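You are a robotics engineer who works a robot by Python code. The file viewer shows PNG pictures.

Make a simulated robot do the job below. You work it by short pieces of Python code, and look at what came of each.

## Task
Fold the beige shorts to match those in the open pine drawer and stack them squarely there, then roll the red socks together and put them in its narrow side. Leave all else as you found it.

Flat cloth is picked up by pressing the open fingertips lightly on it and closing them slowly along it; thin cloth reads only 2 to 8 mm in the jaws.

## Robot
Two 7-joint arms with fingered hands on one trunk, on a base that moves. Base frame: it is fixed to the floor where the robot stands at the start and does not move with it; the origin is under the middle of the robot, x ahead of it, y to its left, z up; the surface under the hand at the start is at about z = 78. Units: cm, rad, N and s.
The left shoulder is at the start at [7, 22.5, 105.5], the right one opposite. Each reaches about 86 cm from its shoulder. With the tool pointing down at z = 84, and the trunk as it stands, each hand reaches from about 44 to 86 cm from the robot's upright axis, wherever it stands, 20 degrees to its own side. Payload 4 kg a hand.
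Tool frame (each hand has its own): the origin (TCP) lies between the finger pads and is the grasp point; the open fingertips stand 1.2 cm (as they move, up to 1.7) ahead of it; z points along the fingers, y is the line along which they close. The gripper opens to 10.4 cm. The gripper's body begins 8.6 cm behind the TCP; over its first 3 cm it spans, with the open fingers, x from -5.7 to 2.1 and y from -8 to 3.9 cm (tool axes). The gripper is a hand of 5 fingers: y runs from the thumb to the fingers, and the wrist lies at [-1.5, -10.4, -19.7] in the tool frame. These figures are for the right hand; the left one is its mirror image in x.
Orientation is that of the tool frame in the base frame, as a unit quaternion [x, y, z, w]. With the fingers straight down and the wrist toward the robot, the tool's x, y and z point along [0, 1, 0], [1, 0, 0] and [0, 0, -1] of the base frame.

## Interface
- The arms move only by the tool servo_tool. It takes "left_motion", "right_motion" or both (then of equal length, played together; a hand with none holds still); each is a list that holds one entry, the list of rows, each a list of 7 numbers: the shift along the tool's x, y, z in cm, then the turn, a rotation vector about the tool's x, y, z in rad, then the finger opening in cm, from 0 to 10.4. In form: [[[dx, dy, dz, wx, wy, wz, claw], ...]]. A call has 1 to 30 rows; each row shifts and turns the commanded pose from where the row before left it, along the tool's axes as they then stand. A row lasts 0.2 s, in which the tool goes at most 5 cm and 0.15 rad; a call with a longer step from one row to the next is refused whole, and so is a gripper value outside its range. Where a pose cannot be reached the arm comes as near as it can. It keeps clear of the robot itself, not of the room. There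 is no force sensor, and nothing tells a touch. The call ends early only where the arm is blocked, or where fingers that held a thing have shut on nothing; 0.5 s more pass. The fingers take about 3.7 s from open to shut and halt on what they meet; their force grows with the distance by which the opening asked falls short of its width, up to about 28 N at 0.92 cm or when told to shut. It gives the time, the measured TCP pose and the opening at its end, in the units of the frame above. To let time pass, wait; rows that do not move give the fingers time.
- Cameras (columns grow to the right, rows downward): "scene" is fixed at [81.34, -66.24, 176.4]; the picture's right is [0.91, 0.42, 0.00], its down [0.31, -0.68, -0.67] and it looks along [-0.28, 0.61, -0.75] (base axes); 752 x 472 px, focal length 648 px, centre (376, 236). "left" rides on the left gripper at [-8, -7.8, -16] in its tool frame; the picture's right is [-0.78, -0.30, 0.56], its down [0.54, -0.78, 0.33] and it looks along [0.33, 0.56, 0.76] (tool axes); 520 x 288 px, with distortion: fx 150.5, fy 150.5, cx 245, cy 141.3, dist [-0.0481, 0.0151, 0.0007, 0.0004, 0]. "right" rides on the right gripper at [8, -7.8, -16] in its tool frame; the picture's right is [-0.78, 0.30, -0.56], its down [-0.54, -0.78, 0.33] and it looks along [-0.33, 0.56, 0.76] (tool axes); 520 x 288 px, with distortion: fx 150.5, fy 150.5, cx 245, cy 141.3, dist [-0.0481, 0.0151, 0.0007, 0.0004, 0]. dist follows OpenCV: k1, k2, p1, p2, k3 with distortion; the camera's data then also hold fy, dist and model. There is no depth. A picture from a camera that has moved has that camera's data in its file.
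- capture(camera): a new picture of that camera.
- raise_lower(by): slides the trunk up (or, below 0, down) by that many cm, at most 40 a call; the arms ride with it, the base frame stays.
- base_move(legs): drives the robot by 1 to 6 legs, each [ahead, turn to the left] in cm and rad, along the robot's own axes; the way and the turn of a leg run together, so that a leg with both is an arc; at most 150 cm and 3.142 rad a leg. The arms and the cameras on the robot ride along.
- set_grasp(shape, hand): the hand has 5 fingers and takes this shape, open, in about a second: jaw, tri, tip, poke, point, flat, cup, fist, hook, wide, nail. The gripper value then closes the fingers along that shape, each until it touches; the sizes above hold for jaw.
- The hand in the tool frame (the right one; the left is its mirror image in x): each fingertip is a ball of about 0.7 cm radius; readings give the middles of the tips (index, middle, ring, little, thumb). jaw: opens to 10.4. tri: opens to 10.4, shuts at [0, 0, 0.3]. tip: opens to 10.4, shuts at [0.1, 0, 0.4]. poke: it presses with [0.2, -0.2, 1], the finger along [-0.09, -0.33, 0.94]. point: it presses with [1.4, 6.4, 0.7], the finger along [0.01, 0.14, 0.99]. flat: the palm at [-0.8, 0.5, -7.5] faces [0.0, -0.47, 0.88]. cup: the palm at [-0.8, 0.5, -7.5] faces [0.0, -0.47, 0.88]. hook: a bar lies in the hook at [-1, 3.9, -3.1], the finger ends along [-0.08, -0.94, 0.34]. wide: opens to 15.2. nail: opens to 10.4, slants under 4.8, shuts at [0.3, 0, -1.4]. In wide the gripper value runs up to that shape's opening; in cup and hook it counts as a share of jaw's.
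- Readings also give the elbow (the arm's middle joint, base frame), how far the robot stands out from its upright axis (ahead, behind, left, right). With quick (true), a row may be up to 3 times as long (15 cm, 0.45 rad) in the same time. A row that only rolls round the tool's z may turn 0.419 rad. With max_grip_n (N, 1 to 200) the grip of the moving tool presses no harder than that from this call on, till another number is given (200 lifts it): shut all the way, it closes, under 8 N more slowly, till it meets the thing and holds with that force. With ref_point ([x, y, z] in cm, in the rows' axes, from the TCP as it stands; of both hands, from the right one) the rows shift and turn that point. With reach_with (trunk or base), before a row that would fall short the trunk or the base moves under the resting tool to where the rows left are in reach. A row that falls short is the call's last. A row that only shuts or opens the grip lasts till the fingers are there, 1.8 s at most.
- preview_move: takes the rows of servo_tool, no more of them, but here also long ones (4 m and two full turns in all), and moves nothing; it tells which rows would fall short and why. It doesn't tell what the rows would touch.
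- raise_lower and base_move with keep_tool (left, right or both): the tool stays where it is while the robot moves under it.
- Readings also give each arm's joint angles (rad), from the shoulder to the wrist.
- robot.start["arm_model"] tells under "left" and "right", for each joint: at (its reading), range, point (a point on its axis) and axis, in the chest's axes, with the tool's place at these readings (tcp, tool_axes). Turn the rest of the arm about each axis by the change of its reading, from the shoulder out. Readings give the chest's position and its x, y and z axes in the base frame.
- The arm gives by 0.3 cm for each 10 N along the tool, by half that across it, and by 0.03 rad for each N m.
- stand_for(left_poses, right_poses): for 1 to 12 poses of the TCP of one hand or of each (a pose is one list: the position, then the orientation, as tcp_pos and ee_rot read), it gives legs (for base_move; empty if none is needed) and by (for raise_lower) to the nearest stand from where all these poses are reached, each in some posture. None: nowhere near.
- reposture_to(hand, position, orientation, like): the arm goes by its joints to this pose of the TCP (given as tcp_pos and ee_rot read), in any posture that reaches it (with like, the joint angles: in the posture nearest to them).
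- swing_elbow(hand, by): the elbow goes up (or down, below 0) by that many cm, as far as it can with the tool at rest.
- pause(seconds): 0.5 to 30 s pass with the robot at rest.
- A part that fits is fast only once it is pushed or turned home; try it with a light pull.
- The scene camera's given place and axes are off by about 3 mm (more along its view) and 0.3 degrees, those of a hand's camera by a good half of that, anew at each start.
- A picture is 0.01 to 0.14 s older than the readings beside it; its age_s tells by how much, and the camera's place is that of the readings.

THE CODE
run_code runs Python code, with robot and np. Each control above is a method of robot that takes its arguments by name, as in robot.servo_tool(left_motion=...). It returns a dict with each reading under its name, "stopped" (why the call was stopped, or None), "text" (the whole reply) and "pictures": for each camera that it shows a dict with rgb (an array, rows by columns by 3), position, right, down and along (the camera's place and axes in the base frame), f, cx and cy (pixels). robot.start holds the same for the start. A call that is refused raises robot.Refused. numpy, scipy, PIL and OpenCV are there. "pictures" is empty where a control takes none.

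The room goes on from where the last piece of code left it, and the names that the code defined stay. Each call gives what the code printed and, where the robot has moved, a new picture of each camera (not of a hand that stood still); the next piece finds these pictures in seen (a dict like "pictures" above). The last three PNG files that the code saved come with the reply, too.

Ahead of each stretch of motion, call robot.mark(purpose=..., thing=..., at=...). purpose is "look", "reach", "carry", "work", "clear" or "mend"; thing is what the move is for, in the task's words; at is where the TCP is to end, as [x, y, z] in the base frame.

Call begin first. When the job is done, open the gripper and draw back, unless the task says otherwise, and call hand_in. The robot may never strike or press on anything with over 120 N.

Request:
begin()

```text
The code runs in /workdir/runs/start0.
time_s: 0.0
left_tcp_pos: [49.17, 39.9, 91.38]
left_ee_rot: [0.707, 0.707, 0.0, 0.0]
left_grip_width: 10.37
left_shape: jaw
left_fingertips: [[-0.57, 5.88, 0.32], [1.08, 5.87, 0.48], [2.78, 6.05, 0.02], [4.31, 5.7, -1.9], [0.03, -5.88, 0.15]]
left_joint angles: [0.48, 1.159, -0.042, 2.025, 1.11, -1.56, 0.431]
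left_elbow: [14.9, 52.7, 94.7]
right_tcp_pos: [43.66, -6.56, 100.27]
right_ee_rot: [0.708, 0.707, 0.0, 0.0]
right_grip_width: 10.37
right_shape: jaw
right_fingertips: [[0.59, 5.69, 0.3], [-1.11, 5.91, 0.38], [-2.82, 5.92, -0.01], [-4.31, 5.75, -1.91], [0.03, -5.95, 0.19]]
right_joint angles: [1.937, 0.578, -1.426, 2.18, 1.372, -1.695, 1.573]
right_elbow: [33.7, -38.9, 116.1]
trunk travel left (down, up): [-55.0, 39.0]
robot x, y, heading: [0.41, -0.18, 0.001]
stands out: [57.0, 27.0, 60.0, 46.0]
chest position: [0.02, 0.01, 105.54]
chest axes: [[1.0, 0.0, -0.0001], [0.0, 1.0, -0.0001], [0.0001, 0.0001, 1.0]]
at 0 s; pictures: scene, right, left
```

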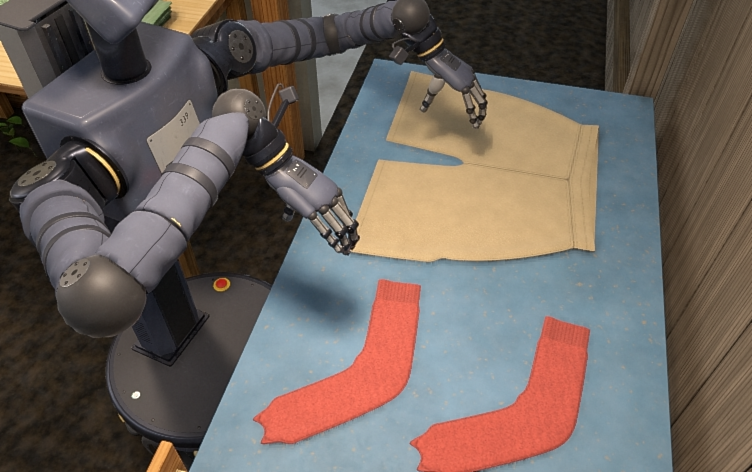

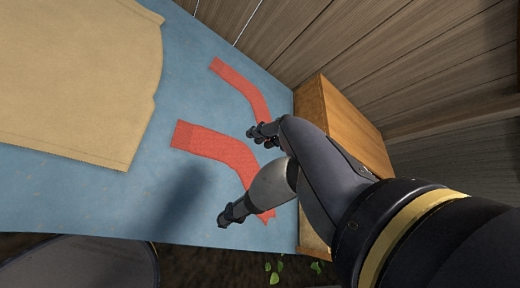

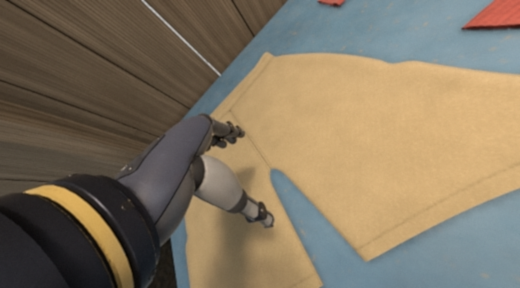

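```python
import numpy as np, cv2
from PIL import Image
st=robot.start
print(st.keys())
print(st['arm_model'])
for k,p in st['pictures'].items():
    print(k,{a:b for a,b in p.items() if a!='rgb'})
def save(name,rgb,s=2,box=None):
    im=Image.fromarray(rgb)
    if box: im=im.crop(box)
    im=im.resize((int(im.width*s),int(im.height*s)),Image.LANCZOS)
    im.save(name)
save('s.png',st['pictures']['scene']['rgb'],2)
save('r.png',st['pictures']['right']['rgb'],3)
save('l.png',st['pictures']['left']['rgb'],3)
```

```text
dict_keys(['stopped', 'text', 'time_s', 'left_tcp_pos', 'left_ee_rot', 'left_grip_width', 'left_shape', 'left_fingertips', 'left_joint angles', 'left_elbow', 'right_tcp_pos', 'right_ee_rot', 'right_grip_width', 'right_shape', 'right_fingertips', 'right_joint angles', 'right_elbow', 'trunk travel left (down, up)', 'robot x, y, heading', 'stands out', 'chest position', 'chest axes', 'pictures', 'arm_model'])
{'left': {'at': [0.47927, 1.15872, -0.04241, 2.02528, 1.11055, -1.56067, 0.43057], 'range': [[-1.15192, 2.96706], [-0.40143, 2.56563], [-2.56563, 2.56563], [0.03491, 2.51327], [-2.86234, 2.86234], [-2.00713, 2.00713], [-3.00197, 3.00197]], 'point': [[6.98, 15.49, 0.01], [6.98, 22.49, 0.01], [8.81, 31.56, -3.51], [14.89, 52.69, -10.86], [23.27, 50.18, -5.77], [38.69, 41.38, 5.59], [42.0, 41.38, 1.2]], 'axis': [[0.0, -1.0, -0.0001], [0.8872, -0.0001, 0.4613], [-0.1848, -0.9164, 0.3552], [0.3848, -0.4, -0.8318], [-0.7314, 0.4176, -0.5391], [-0.3335, -0.9086, -0.2513], [-0.6022, 0.0002, 0.7984]], 'slides': [False, False, False, False, False, False, False], 'tcp': [49.14, 39.88, -14.13], 'tool_axes': [[0.0004, 1.0, 0.0], [1.0, -0.0004, 0.0005], [0.0005, 0.0, -1.0]]}, 'right': {'at': [1.93714, 0.57858, -1.42611, 2.17939, 1.37183, -1.69454, 1.57289], 'range': [[-1.15192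, 2.96706], [-0.40143, 2.56563], [-2.56563, 2.56563], [0.03491, 2.51327], [-2.86234, 2.86234], [-2.00713, 2.00713], [-3.00197, 3.00197]], 'point': [[6.98, -15.51, 0.01], [6.98, -22.51, 0.0], [14.72, -27.93, 2.97], [33.69, -38.9, 10.56], [34.75, -29.01, 12.4], [33.17, -8.09, 14.47], [36.48, -8.09, 10.08]], 'axis': [[0.0, -1.0, -0.0001], [0.3583, 0.0001, -0.9336], [0.7817, -0.5468, 0.2999], [-0.4282, -0.1209, 0.8956], [-0.0749, 0.9924, 0.0981], [0.7982, 0.0007, 0.6024], [0.6024, -0.0001, -0.7982]], 'slides': [False, False, False, False, False, False, False], 'tcp': [43.63, -6.59, -5.25], 'tool_axes': [[0.0011, 1.0, 0.0007], [1.0, -0.0011, 0.0007], [0.0007, 0.0007, -1.0]]}}
scene {'position': array([ 81.34, -66.24, 176.4 ]), 'right': array([0.9098, 0.4151, 0.    ]), 'down': array([ 0.3096, -0.6787, -0.666 ]), 'along': array([-0.2764,  0.6059, -0.746 ]), 'f': 648.4, 'cx': 376.0, 'cy': 236.0, 'age_s': 0.056}
right {'position': array([ 35.88,   1.42, 116.27]), 'right': array([ 0.2939, -0.7768,  0.5569]), 'down': array([-0.7781, -0.5329, -0.3325]), 'along': array([ 0.5551, -0.3356, -0.7611]), 'f': 150.5, 'cx': 245.0, 'cy': 141.3, 'fy': 150.5, 'dist': array([-0.0481,  0.0151,  0.0007,  0.0004,  0.    ]), 'model': 'radial', 'age_s': 0.043}
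left {'position': array([ 41.43,  31.99, 107.45]), 'right': array([-0.2974, -0.776 , -0.5562]), 'down': array([-0.7759,  0.5359, -0.3329]), 'along': array([ 0.5564,  0.3325, -0.7615]), 'f': 150.5, 'cx': 245.0, 'cy': 141.3, 'fy': 150.5, 'dist': array([-0.0481,  0.0151,  0.0007,  0.0004,  0.    ]), 'model': 'radial', 'age_s': 0.039}
at 0 s; pictures: s.png, r.png, l.png
```

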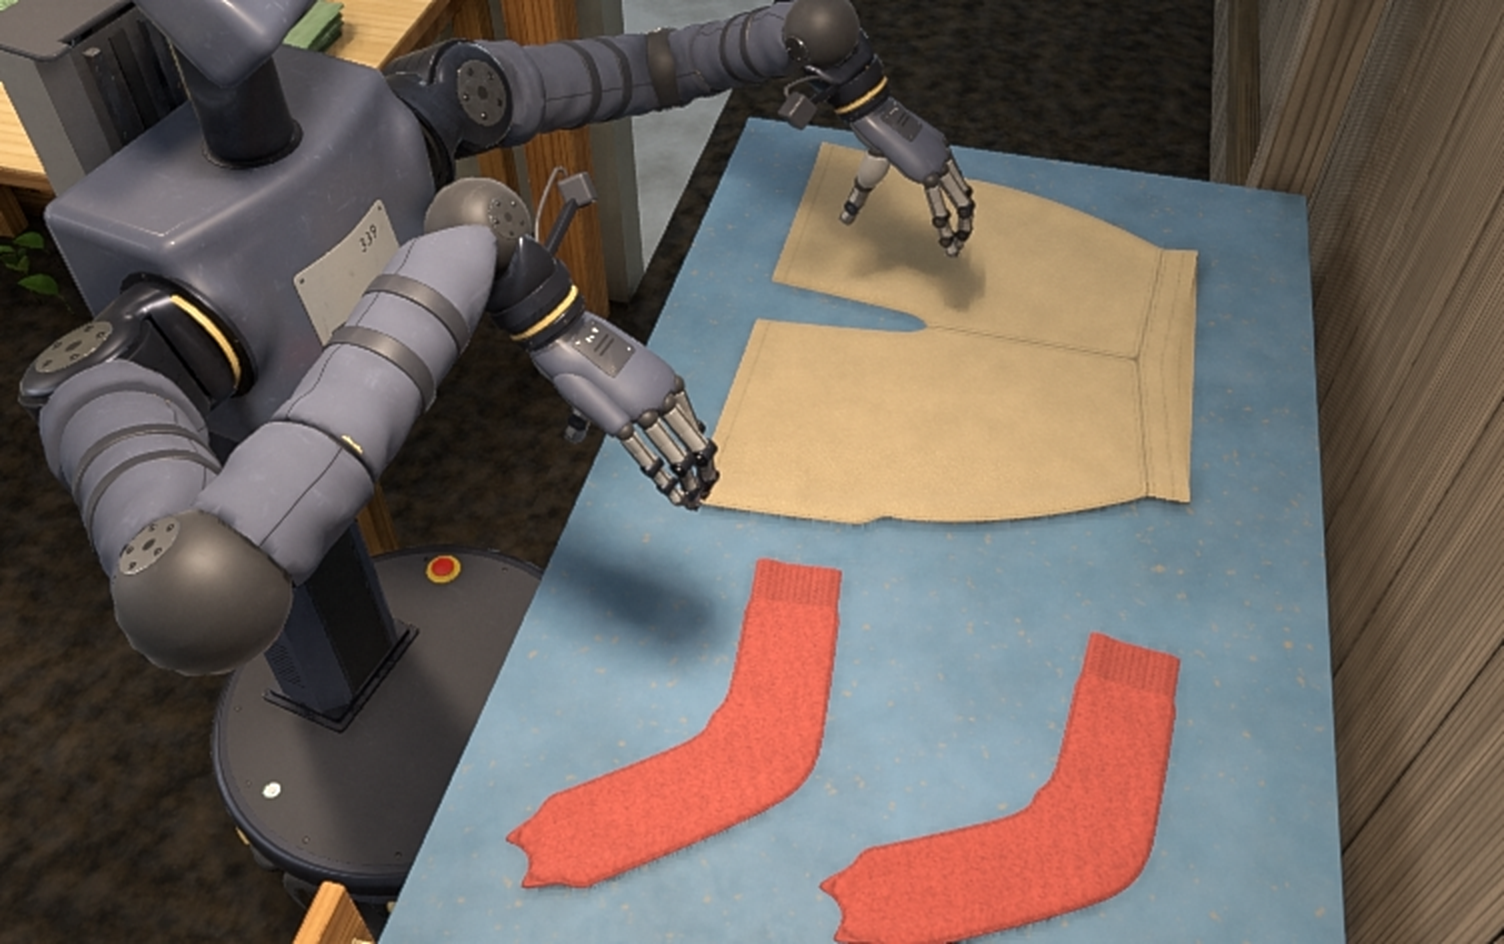

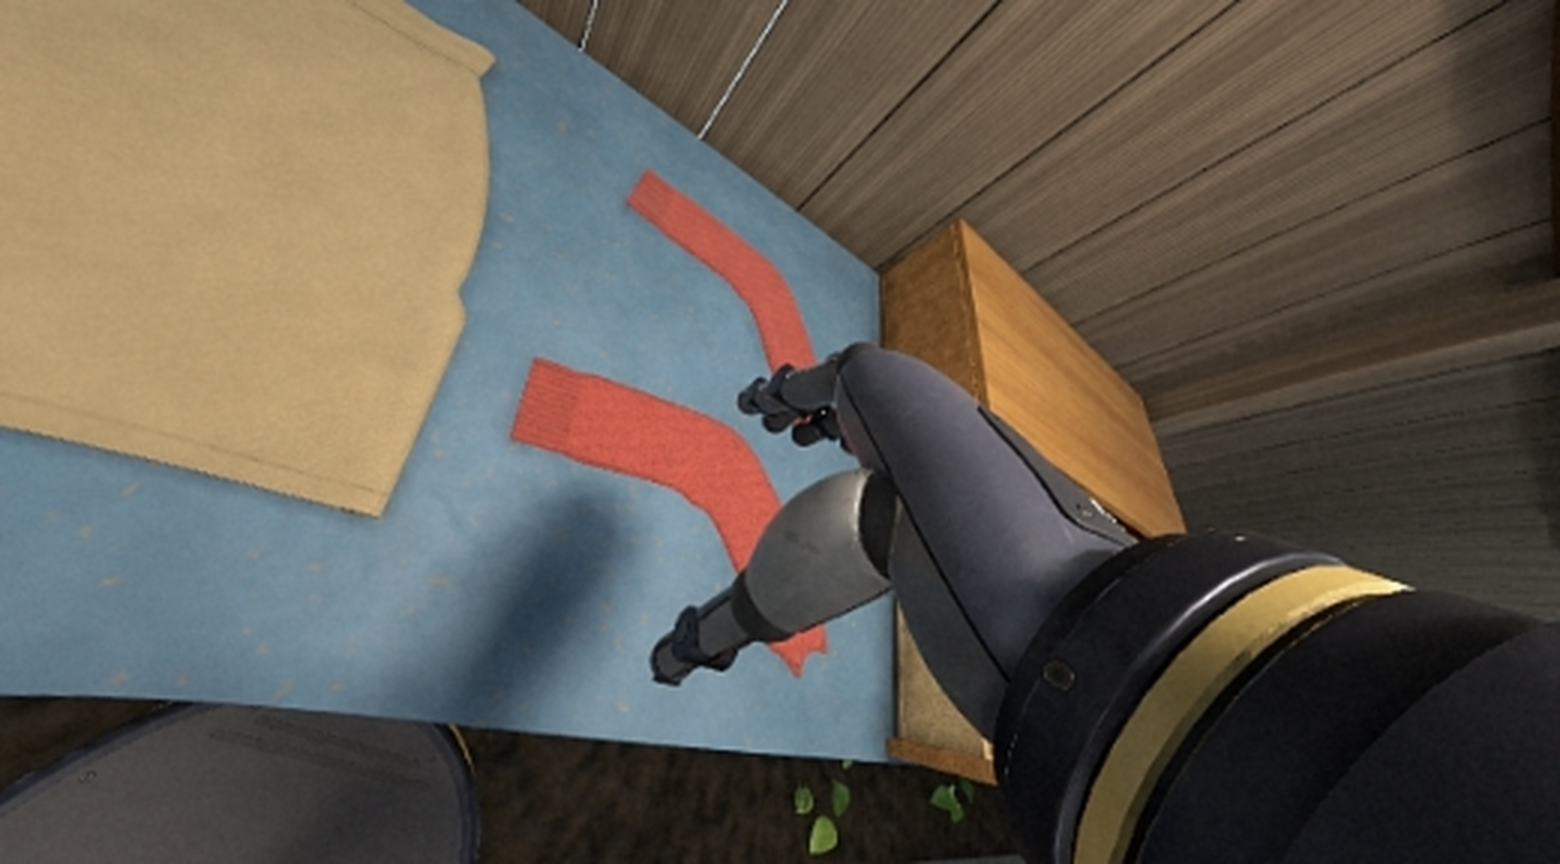

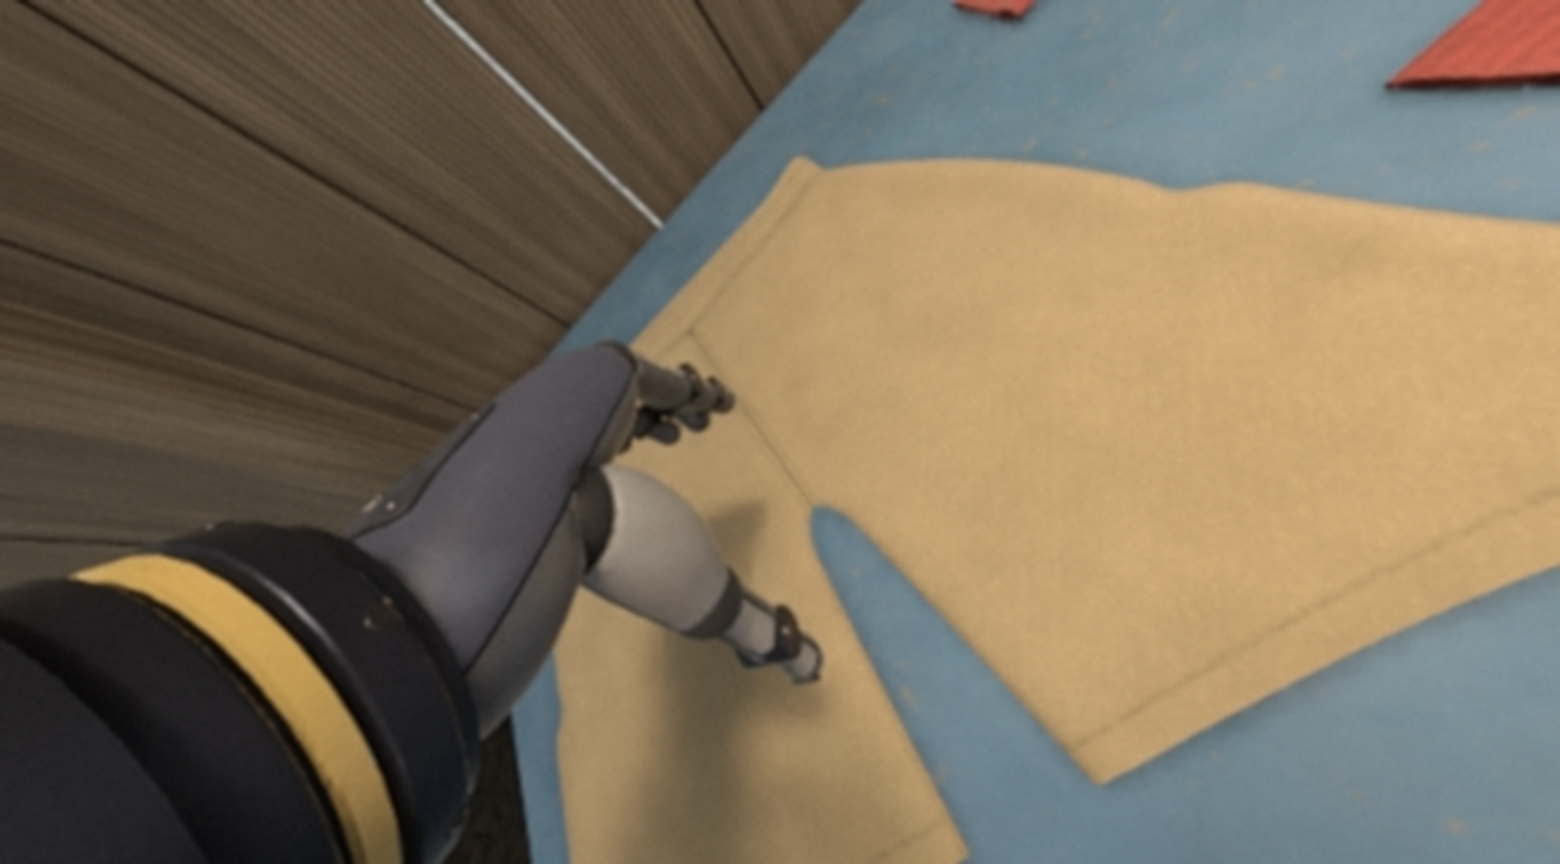

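```python
from scipy.spatial.transform import Rotation as Rot
from PIL import ImageDraw
def camK(p):
    K=np.array([[p['f'],0,p['cx']],[0,p.get('fy',p['f']),p['cy']],[0,0,1.]])
    d=np.array(p.get('dist',np.zeros(5)),float)
    R=np.array([p['right'],p['down'],p['along']],float)
    return K,d,R,np.array(p['position'],float)
def ray(p,u,v):
    K,d,R,c=camK(p)
    n=cv2.undistortPointsIter(np.array([[[u,v]]],float),K,d,None,None,(cv2.TERM_CRITERIA_COUNT|cv2.TERM_CRITERIA_EPS,100,1e-9))[0,0]
    r=R.T@np.array([n[0],n[1],1.]); return c,r/np.linalg.norm(r)
def bp(p,u,v,z=78):
    c,r=ray(p,u,v); return c+r*(z-c[2])/r[2]
def proj(p,P):
    K,d,R,c=camK(p)
    P=np.asarray(P,float); Q=(P-c)@R.T
    x=Q[...,0]/Q[...,2]; y=Q[...,1]/Q[...,2]
    r2=x*x+y*y
    f=1+d[0]*r2+d[1]*r2*r2
    xd=x*f+2*d[2]*x*y+d[3]*(r2+2*x*x); yd=y*f+d[2]*(r2+2*y*y)+2*d[3]*x*y
    u=K[0,0]*xd+K[0,2]; v=K[1,1]*yd+K[1,2]
    bad=Q[...,2]<=0.5
    return np.stack([np.where(bad,-1e4,u),np.where(bad,-1e4,v)],-1)
def tri(obs):
    A=np.zeros((3,3));b=np.zeros(3);rs=[]
    for p,u,v in obs:
        c,r=ray(p,u,v);M=np.eye(3)-np.outer(r,r);A+=M;b+=M@c;rs.append((c,M))
    X=np.linalg.solve(A,b)
    return X,[round(float(np.linalg.norm(M@(X-c))),2) for c,M in rs]
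def ortho(p,name,x0,x1,y0,y1,z=78,s=10,grid=5,marks=()):
    # up = +x, left = +y
    xs=x1-(np.arange(int((x1-x0)*s))+.5)/s; ys=y1-(np.arange(int((y1-y0)*s))+.5)/s
    X,Y=np.meshgrid(xs,ys,indexing='ij')
    uv=proj(p,np.stack([X,Y,np.full_like(X,z)],-1)).astype(np.float32)
    im=cv2.remap(p['rgb'],uv[...,0],uv[...,1],cv2.INTER_CUBIC)
    raw=im.copy()
    I=Image.fromarray(im);D=ImageDraw.Draw(I,'RGBA')
    if grid:
        for x in np.arange(np.ceil(x0/grid)*grid,x1,grid):
            D.line([(0,(x1-x)*s),(I.width,(x1-x)*s)],fill=(255,255,255,55));D.text((2,(x1-x)*s),'%g'%x,fill=(255,255,0,255))
        for y in np.arange(np.ceil(y0/grid)*grid,y1,grid):
            D.line([((y1-y)*s,0),((y1-y)*s,I.height)],fill=(255,255,255,55));D.text(((y1-y)*s+2,2),'%g'%y,fill=(255,255,0,255))
    for m in marks:
        cx,cy=(y1-m[1])*s,(x1-m[0])*s
        D.ellipse([cx-3,cy-3,cx+3,cy+3],outline=(0,255,0,255))
    if name: I.save(name)
    return raw
np.set_printoptions(precision=2,suppress=True)
P0=st['pictures']
ortho(P0['scene'],'o1.png',20,100,-70,70,78,10)
ortho(P0['right'],'o2.png',10,100,-90,50,78,10)
print(tri([(P0['scene'],758/2,559/2),(P0['right'],511/3,437/3)]))
print(tri([(P0['scene'],842/2,570/2),(P0['right'],537/3,357/3),(P0['left'],1388/3,86/3)]))
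print(tri([(P0['scene'],1189/2,501/2),(P0['right'],495/3,60/3),(P0['left'],800/3,156/3)]))
print(tri([(P0['scene'],756/2,319/2),(P0['left'],1102/3,784/3)]))
print(tri([(P0['scene'],926/2,325/2),(P0['left'],815/3,507/3)]))
```

```text
(array([50.  ,  3.07, 78.5 ]), [0.36, 0.36])
(array([57.51,  5.19, 78.25]), [0.61, 0.27, 0.39])
(array([86.  , 27.35, 78.46]), [0.34, 0.17, 0.17])
(array([35.45, 34.42, 78.63]), [0.44, 0.44])
(array([53.31, 41.68, 78.01]), [0.43, 0.43])
at 0 s; pictures: o1.png, o2.png
```

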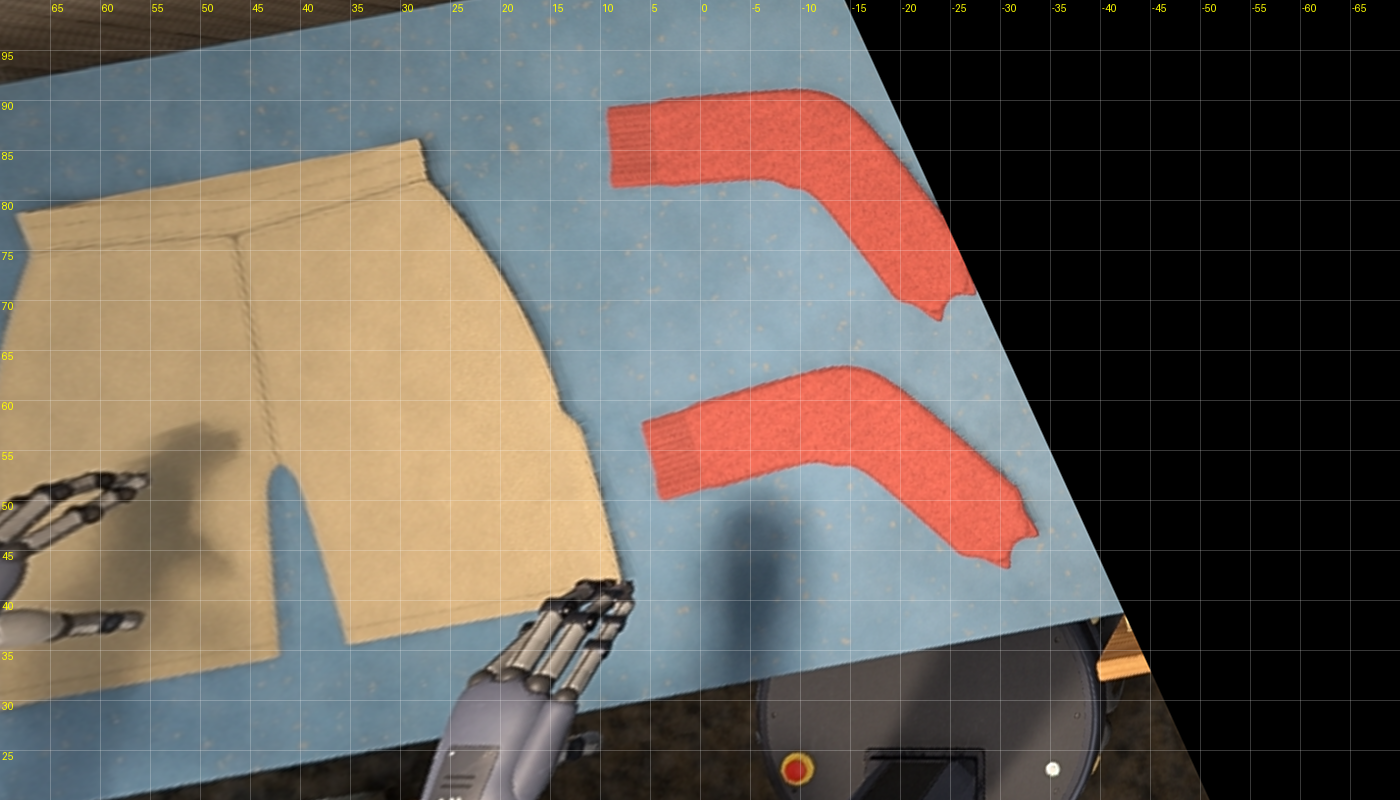

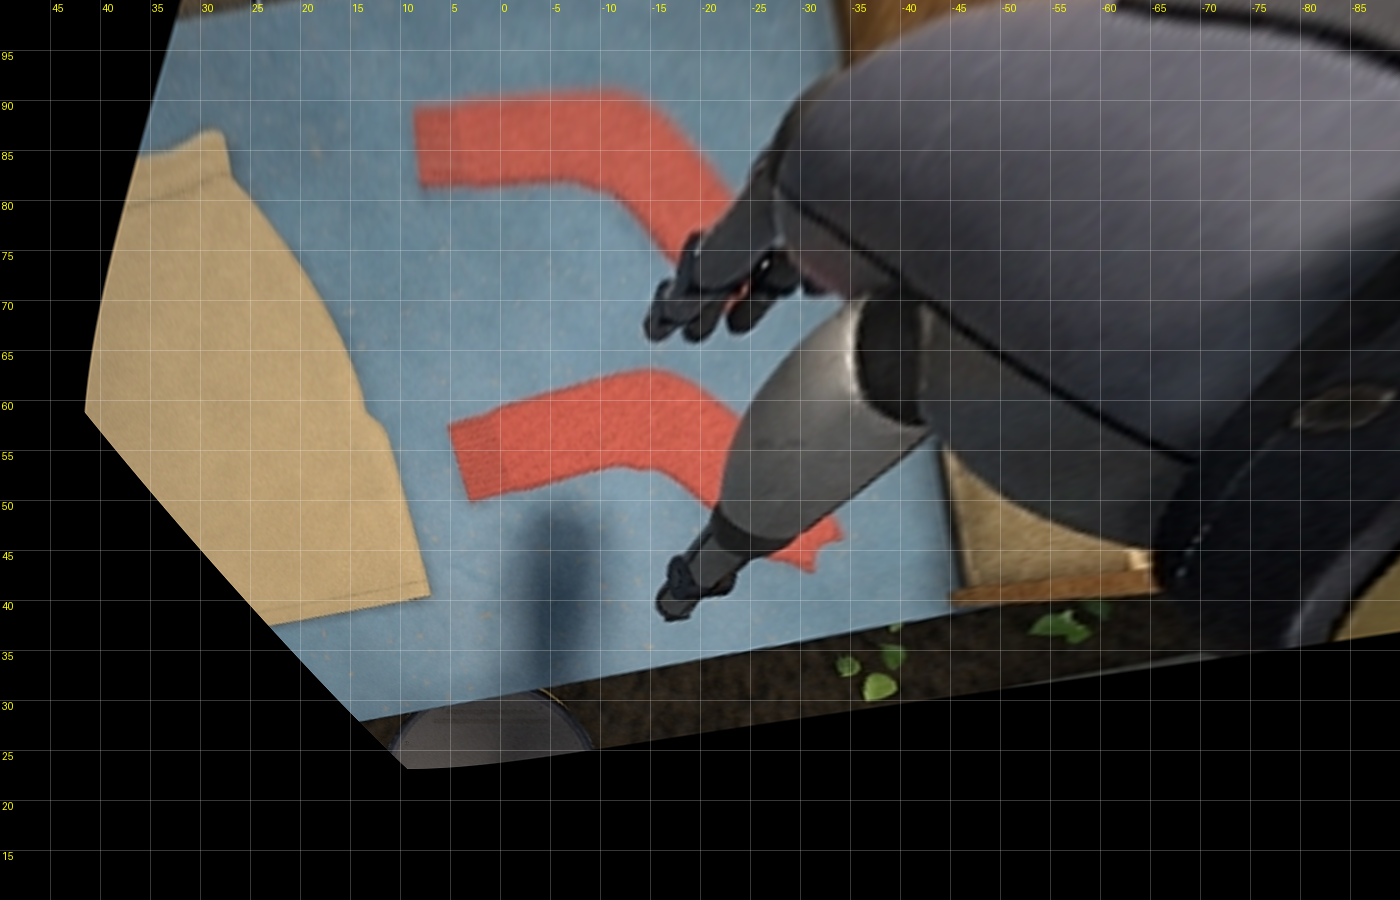

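```python
pr=P0['right'];ps=P0['scene']
c0=bp(pr,880/3,270/3,78);print('back corner at table level',c0)
c,r=ray(pr,962/3,221/3)
t=np.dot(c0[:2]-c[:2],r[:2])/np.dot(r[:2],r[:2]);top=c+t*r;print('top',top)
for uv in [(985,410),(1140,395),(1185,530)]:
    print(uv,bp(pr,uv[0]/3,uv[1]/3,top[2]))
print('drawer front corner',tri([(ps,322/2,883/2),(pr,888/3,754/3)]),tri([(ps,342/2,886/2),(pr,890/3,739/3)]))
for uv in [(748,118),(1307,196),(1345,940),(378,940)]:
    print(uv,bp(ps,uv[0]/2,uv[1]/2,78))
save('a.png',ps['rgb'],8,(130,410,230,472))
save('b.png',pr['rgb'],6,(270,60,420,288))
ortho(P0['scene'],'o1.png',10,105,-10,100,78.3,10)
```

```text
back corner at table level [111.33 -31.76  78.  ]
top [110.74 -33.05  93.51]
(985, 410) [ 74.54 -37.77  93.51]
(1140, 395) [ 124.96 -101.8    93.51]
(1185, 530) [  92.84 -106.27   93.51]
drawer front corner (array([ 36.98, -41.01,  83.19]), [2.28, 2.28]) (array([ 38.36, -40.65,  83.4 ]), [2.08, 2.08])
(748, 118) [17.9  71.52 78.  ]
(1307, 196) [89.01 84.88 78.  ]
(1345, 940) [106.42 -11.29  78.  ]
(378, 940) [ 38.74 -42.17  78.  ]
at 0 s; pictures: a.png, b.png, o1.png
```

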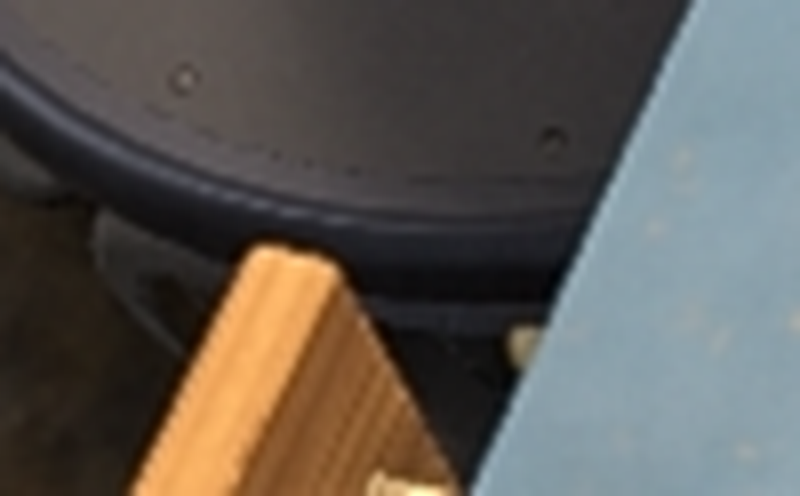

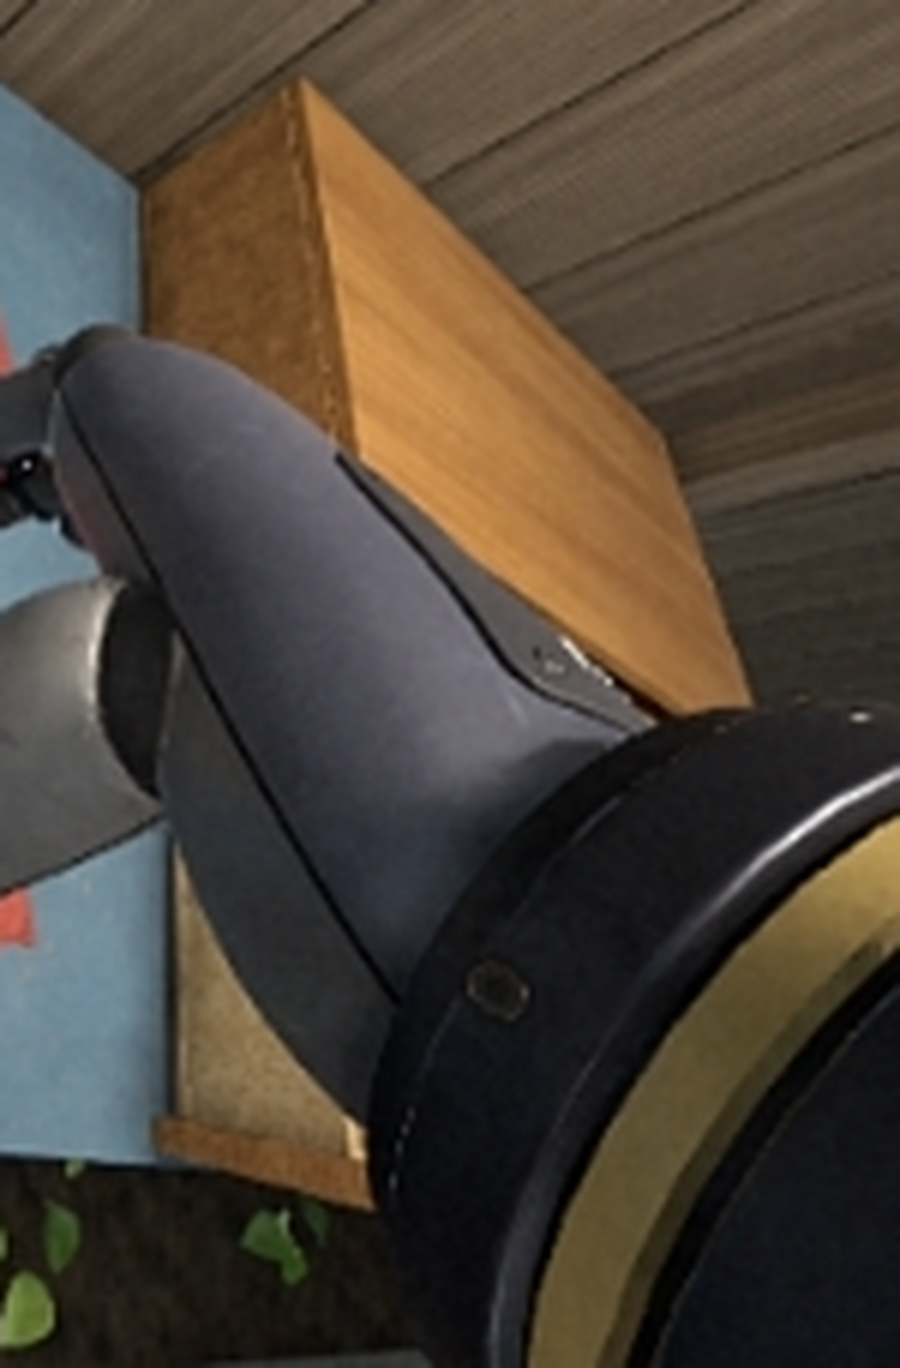

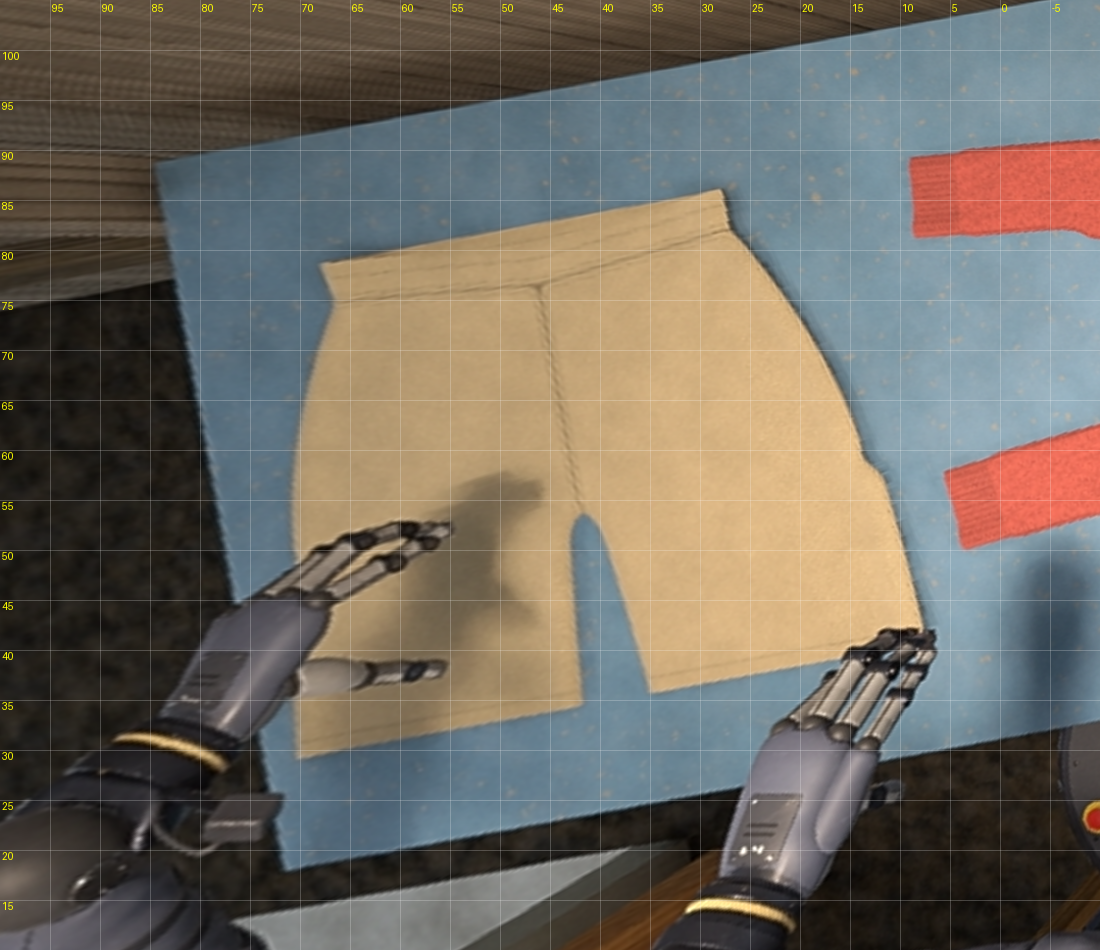

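```python
from scipy.spatial.transform import Slerp
from scipy.interpolate import CubicSpline, PchipInterpolator
R0=Rot.from_matrix(np.array([[0,1,0],[1,0,0],[0,0,-1.]]).T)
def ori(yaw=0,pitch=0,roll=0):
    # yaw about base z; pitch>0: fingers tip forward (along tool y); roll about the horizontal tool y
    return Rot.from_euler('z',yaw,degrees=True)*Rot.from_euler('x',roll,degrees=True)*Rot.from_euler('y',-pitch,degrees=True)*R0
last=dict(st)
cmd={}
def sync(r=None,hands=('left','right'),grip=False):
    r=r or last
    for h in hands:
        g=cmd[h][2] if (h in cmd and not grip) else min(10.4,r[h+'_grip_width'])
        cmd[h]=[np.array(r[h+'_tcp_pos'],float),Rot.from_quat(r[h+'_ee_rot']),g]
sync(st)
cmd['left'][2]=10.4;cmd['right'][2]=10.4
def rows_from(start,poses):
    p,R,g=start;rows=[]
    for q,S,gg in poses:
        d=R.inv().apply(np.asarray(q,float)-p);w=(R.inv()*S).as_rotvec()
        rows.append([*map(float,d),*map(float,w),float(gg)]);p=np.asarray(q,float);R=S
    return rows
def spline(start,wps,ts):
    # smooth curve through waypoints at knots ts (0..1)
    P=np.array([start[0]]+[w[0] for w in wps],float);Rs=Rot.concatenate([start[1]]+[w[1] for w in wps]);G=np.array([start[2]]+[w[2] for w in wps],float)
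    f=PchipInterpolator(ts,P,axis=0);sl=Slerp(ts,Rs)
    return lambda t:(f(t),sl(min(max(t,0),1)),float(np.interp(t,ts,G)))
def plan(moves,v=4.0,w=0.12,n=None,ease=True):
    # moves: {hand:[(pos,rot,grip),...]}
    k=len(next(iter(moves.values())))
    L=np.zeros(k)
    for h,wps in moves.items():
        a=cmd[h]
        for i,b in enumerate(wps):
            L[i]=max(L[i],np.linalg.norm(np.asarray(b[0],float)-a[0])/v,(a[1].inv()*b[1]).magnitude()/w,0.2);a=b
    ts=np.r_[0,np.cumsum(L)]/L.sum();ts[-1]=1
    N=n or max(1,int(np.ceil(L.sum()*(1.15 if ease else 1))))
    fs={h:spline(cmd[h],wps,ts) for h,wps in moves.items()}
    while True:
        s=np.arange(1,N+1)/N
        if ease and N>=4:
            vel=np.ones(N);vel[0]=vel[-1]=0.45;vel[1]=vel[-2]=0.85;s=np.cumsum(vel)/vel.sum()
        s[-1]=1
        poses={h:[f(t) for t in s] for h,f in fs.items()}
        rows={h:rows_from(cmd[h],ps_) for h,ps_ in poses.items()}
        if all(np.linalg.norm(r[:3])<4.95 and np.linalg.norm(r[3:6])<0.148 for rr in rows.values() for r in rr):break
        N+=1
    return poses,rows
def show(r):
    print('t',r.get('time_s'),'stopped',r.get('stopped'))
    for h in('left','right'):
        if h+'_tcp_pos' in r:
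            p=np.array(r[h+'_tcp_pos']);e=(cmd[h][1].inv()*Rot.from_quat(r[h+'_ee_rot'])).magnitude()
            print(h,p,'err',p-cmd[h][0],'rot %.3f'%e,'grip',r[h+'_grip_width'],'q',np.array(r[h+'_joint angles']),'elbow',r[h+'_elbow'])
    print('base',r.get('robot x, y, heading'),'chest',r.get('chest position'))
def run(poses,**kw):
    global last
    N=len(next(iter(poses.values())))
    for i in range(0,N,30):
        args={h+'_motion':[rows_from(cmd[h],ps_[i:i+30])] for h,ps_ in poses.items()}
        r=robot.servo_tool(**args,**kw);last=r
        for h,ps_ in poses.items():
            q=ps_[i:i+30][-1];cmd[h]=[np.array(q[0],float),q[1],q[2]]
        if r['stopped']:
            print(r['text']);break
    show(r);return r
def go(moves,v=4.0,w=0.12,n=None,ease=True,**kw):
    poses,rows=plan(moves,v,w,n,ease);return run(poses,**kw)
def prev(moves,v=4.0,w=0.12):
    poses,rows=plan(moves,v,w)
    N=len(next(iter(rows.values())))
    if N>30:
        idx=np.unique(np.linspace(0,N-1,30).round().astype(int))
        rows={h:rows_from(cmd[h],[poses[h][i] for i in idx]) for h in poses}
    r=robot.preview_move(**{h+'_motion':[rr] for h,rr in rows.items()});print(N,r['text']);return r
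def camfor(h,p,R):
    sx=1 if h=='right' else -1
    ref=P0[h];Rs=Rot.from_quat(st[h+'_ee_rot']);d=dict(ref)
    d['position']=np.asarray(p)+R.apply(Rs.inv().apply(ref['position']-np.array(st[h+'_tcp_pos'])))
    for k in('right','down','along'):d[k]=R.apply(Rs.inv().apply(ref[k]))
    return d
A=np.radians(10.55);U=np.array([np.cos(A),np.sin(A),0]);V=np.array([-np.sin(A),np.cos(A),0]);Z=np.array([0,0,1.])
def T(u,v,z):return u*U+v*V+z*Z
def uvz(p):return np.array([np.dot(p,U),np.dot(p,V),p[2]])
print(uvz(np.array([38.7,-42.2,78])),uvz(np.array([17.9,71.5,78])),uvz(np.array([89,84.9,78])),uvz(top),uvz(np.array([125,-101.8,93.5])))
def simview(h,p,R,polys,name):
    cam=camfor(h,p,R);I=Image.fromarray(P0[h]['rgb']).resize((1040,576));D=ImageDraw.Draw(I)
    for poly in polys:
        pts=np.concatenate([np.linspace(a,b,12) for a,b in zip(poly,poly[1:]+poly[:1])])
        D.line([tuple(x) for x in proj(cam,pts)*2],fill=(0,255,0),width=2)
    I.save(name)
dr=[[T(28,-55,75),T(65,-55,75),T(65,-120,75),T(28,-120,75)]]
simview('right',[38,-72,104],ori(-65),dr,'a.png')
simview('right',[36,-62,104],ori(-65,15),dr,'b.png')
prev({'right':[([44,-40,104],ori(-35),10.4),([38,-72,104],ori(-65),10.4)]});
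```

```text
[ 30.32 -48.57  78.  ] [30.69 67.01 78.  ] [103.04  67.17  78.  ] [102.81 -52.77  93.51] [ 104.25 -122.97   93.5 ]
20 every row is in reach
right fingertips at the last pose, as now bent (base frame): [[41.0, -77.0, 103.7], [39.5, -77.8, 103.6], [38.0, -78.6, 104.0], [36.5, -79.0, 105.9], [35.5, -66.7, 103.8]]
at 0 s; pictures: scene, a.png, b.png
```

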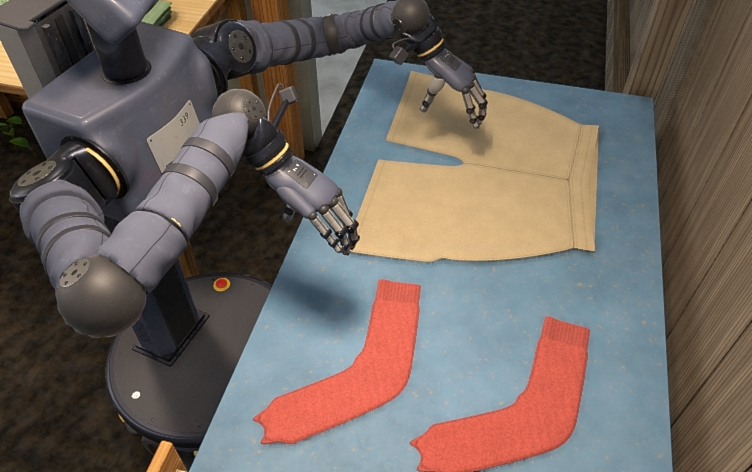

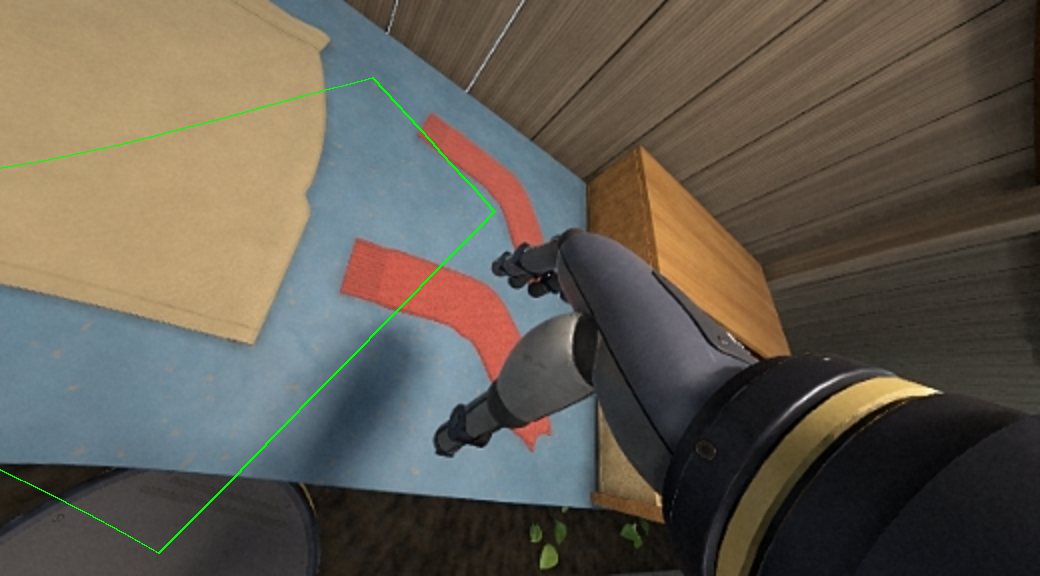

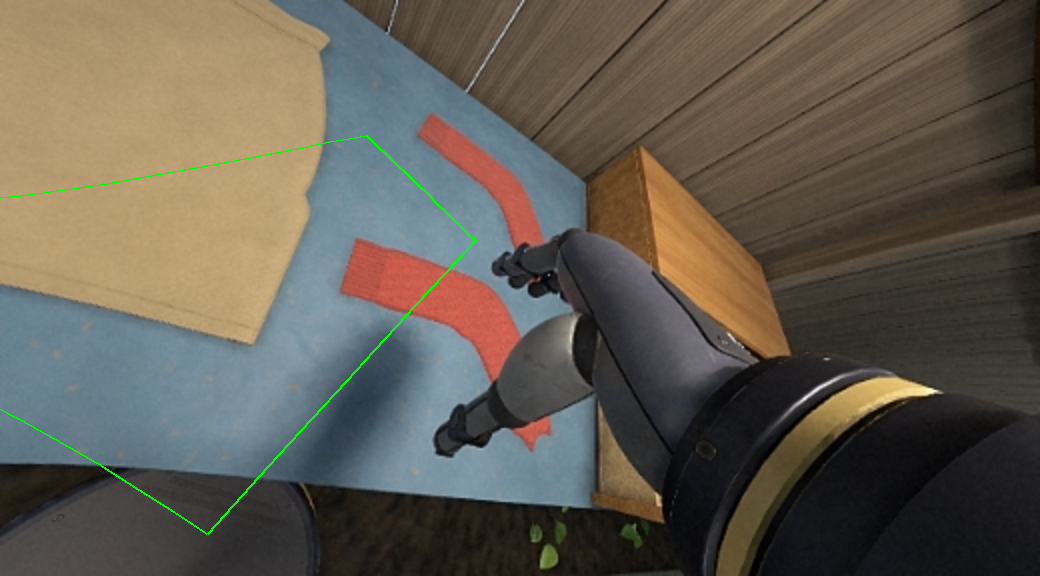

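```python
robot.mark(purpose='look',thing='shorts in the open pine drawer',at=[43,-54,104])
r=go({'right':[([43,-54,104],ori(-58,5),10.4)]})
L1=robot.capture(camera='right')['pictures']['right']
save('a.png',L1['rgb'],3)
```

```text
t 3.2 stopped None
left [49.19 39.9  91.36] err [ 0.02  0.   -0.02] rot 0.000 grip 10.37 q [ 0.48  1.16 -0.04  2.02  1.11 -1.56  0.43] elbow [14.9, 52.7, 94.7]
right [ 42.98 -54.09 103.93] err [-0.02 -0.09 -0.07] rot 0.005 grip 10.37 q [ 1.92  1.51 -1.36  1.93  1.03 -1.89  1.17] elbow [10.6, -55.3, 107.3]
base [0.41, -0.18, 0.001] chest [0.02, 0.0, 105.54]
at 3 s; pictures: scene, right, a.png
```

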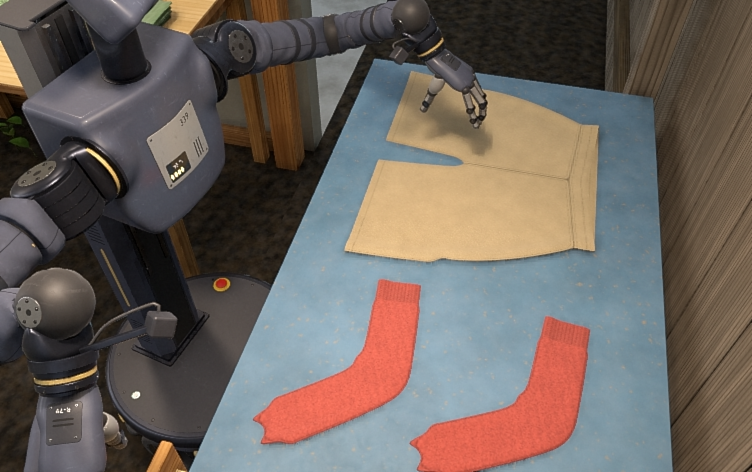

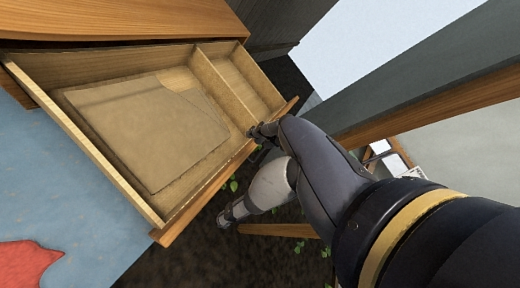

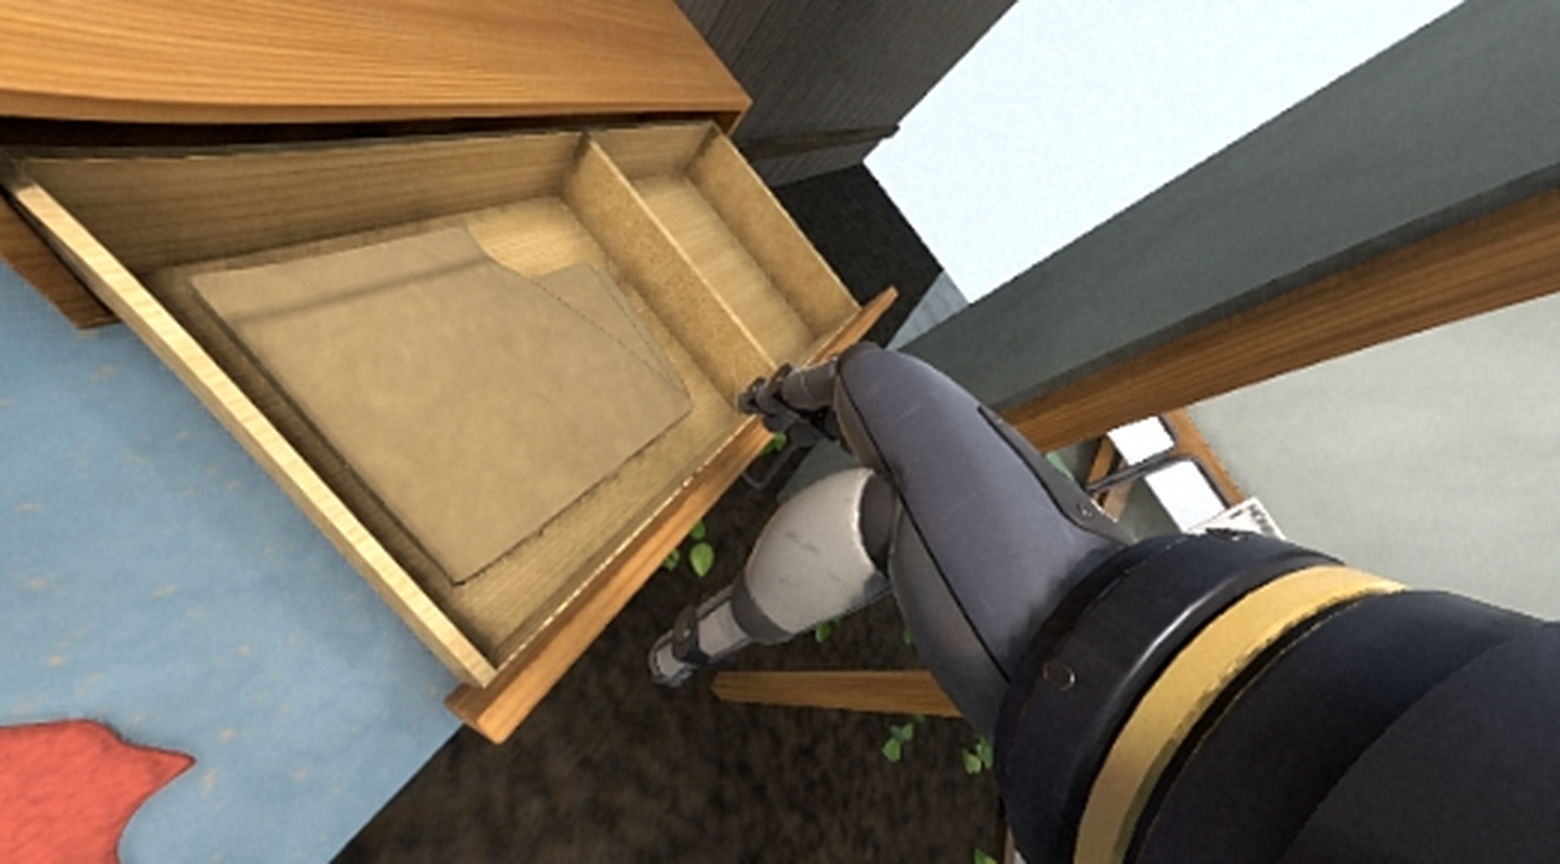

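```python
S1=seen['scene']
def avg(cam,n=6):
    ps_=[robot.capture(camera=cam)['pictures'][cam] for i in range(n)]
    d=dict(ps_[-1]);d['rgb']=np.mean([p['rgb'].astype(float) for p in ps_],0).round().astype(np.uint8);return d
L1=avg('right',8);S1=avg('scene',4)
def orthoT(p,name,u0,u1,v0,v1,z=78,s=10,grid=5,marks=(),gain=1):
    xs=u1-(np.arange(int((u1-u0)*s))+.5)/s; ys=v1-(np.arange(int((v1-v0)*s))+.5)/s
    X,Y=np.meshgrid(xs,ys,indexing='ij')
    W=X[...,None]*U+Y[...,None]*V+z*Z
    uv=proj(p,W).astype(np.float32)
    im=cv2.remap(p['rgb'],uv[...,0],uv[...,1],cv2.INTER_CUBIC)
    raw=im.copy()
    if gain!=1:
        m=np.median(im.reshape(-1,3),0);im=np.clip((im-m)*gain+m,0,255).astype(np.uint8)
    I=Image.fromarray(im);D=ImageDraw.Draw(I,'RGBA')
    if grid:
        for x in np.arange(np.ceil(u0/grid)*grid,u1,grid):
            D.line([(0,(u1-x)*s),(I.width,(u1-x)*s)],fill=(255,255,255,45));D.text((2,(u1-x)*s),'%g'%x,fill=(255,255,0,255))
        for y in np.arange(np.ceil(v0/grid)*grid,v1,grid):
            D.line([((v1-y)*s,0),((v1-y)*s,I.height)],fill=(255,255,255,45));D.text(((v1-y)*s+2,2),'%g'%y,fill=(255,255,0,255))
    for m in marks:
        cx,cy=(v1-m[1])*s,(u1-m[0])*s
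        D.ellipse([cx-3,cy-3,cx+3,cy+3],outline=(0,255,0,255))
    if name: I.save(name)
    return raw
for obs in [[(ps,322/2,883/2),(L1,499/3,743/3)],[(ps,342/2,886/2),(L1,468/3,717/3)],[(pr,888/3,754/3),(L1,499/3,743/3)],[(ps,526/2,887/2),(L1,195/3,762/3)],[(ps,507/2,838/2),(L1,195/3,762/3)]]:
    X,e=tri(obs);print(uvz(X),e)
save('a.png',L1['rgb'],6,(40,40,280,220))
orthoT(L1,'o1.png',15,85,-130,-40,72,14)
```

```text
[ 30.59 -50.75  93.02] [0.19, 0.19]
[ 32.34 -50.68  93.42] [0.0, 0.0]
[ 28.87 -51.28  79.12] [1.62, 1.62]
[ 39.24 -41.35  76.14] [0.3, 0.3]
[ 39.02 -42.63  86.14] [1.01, 1.01]
at 3 s; pictures: a.png, o1.png
```

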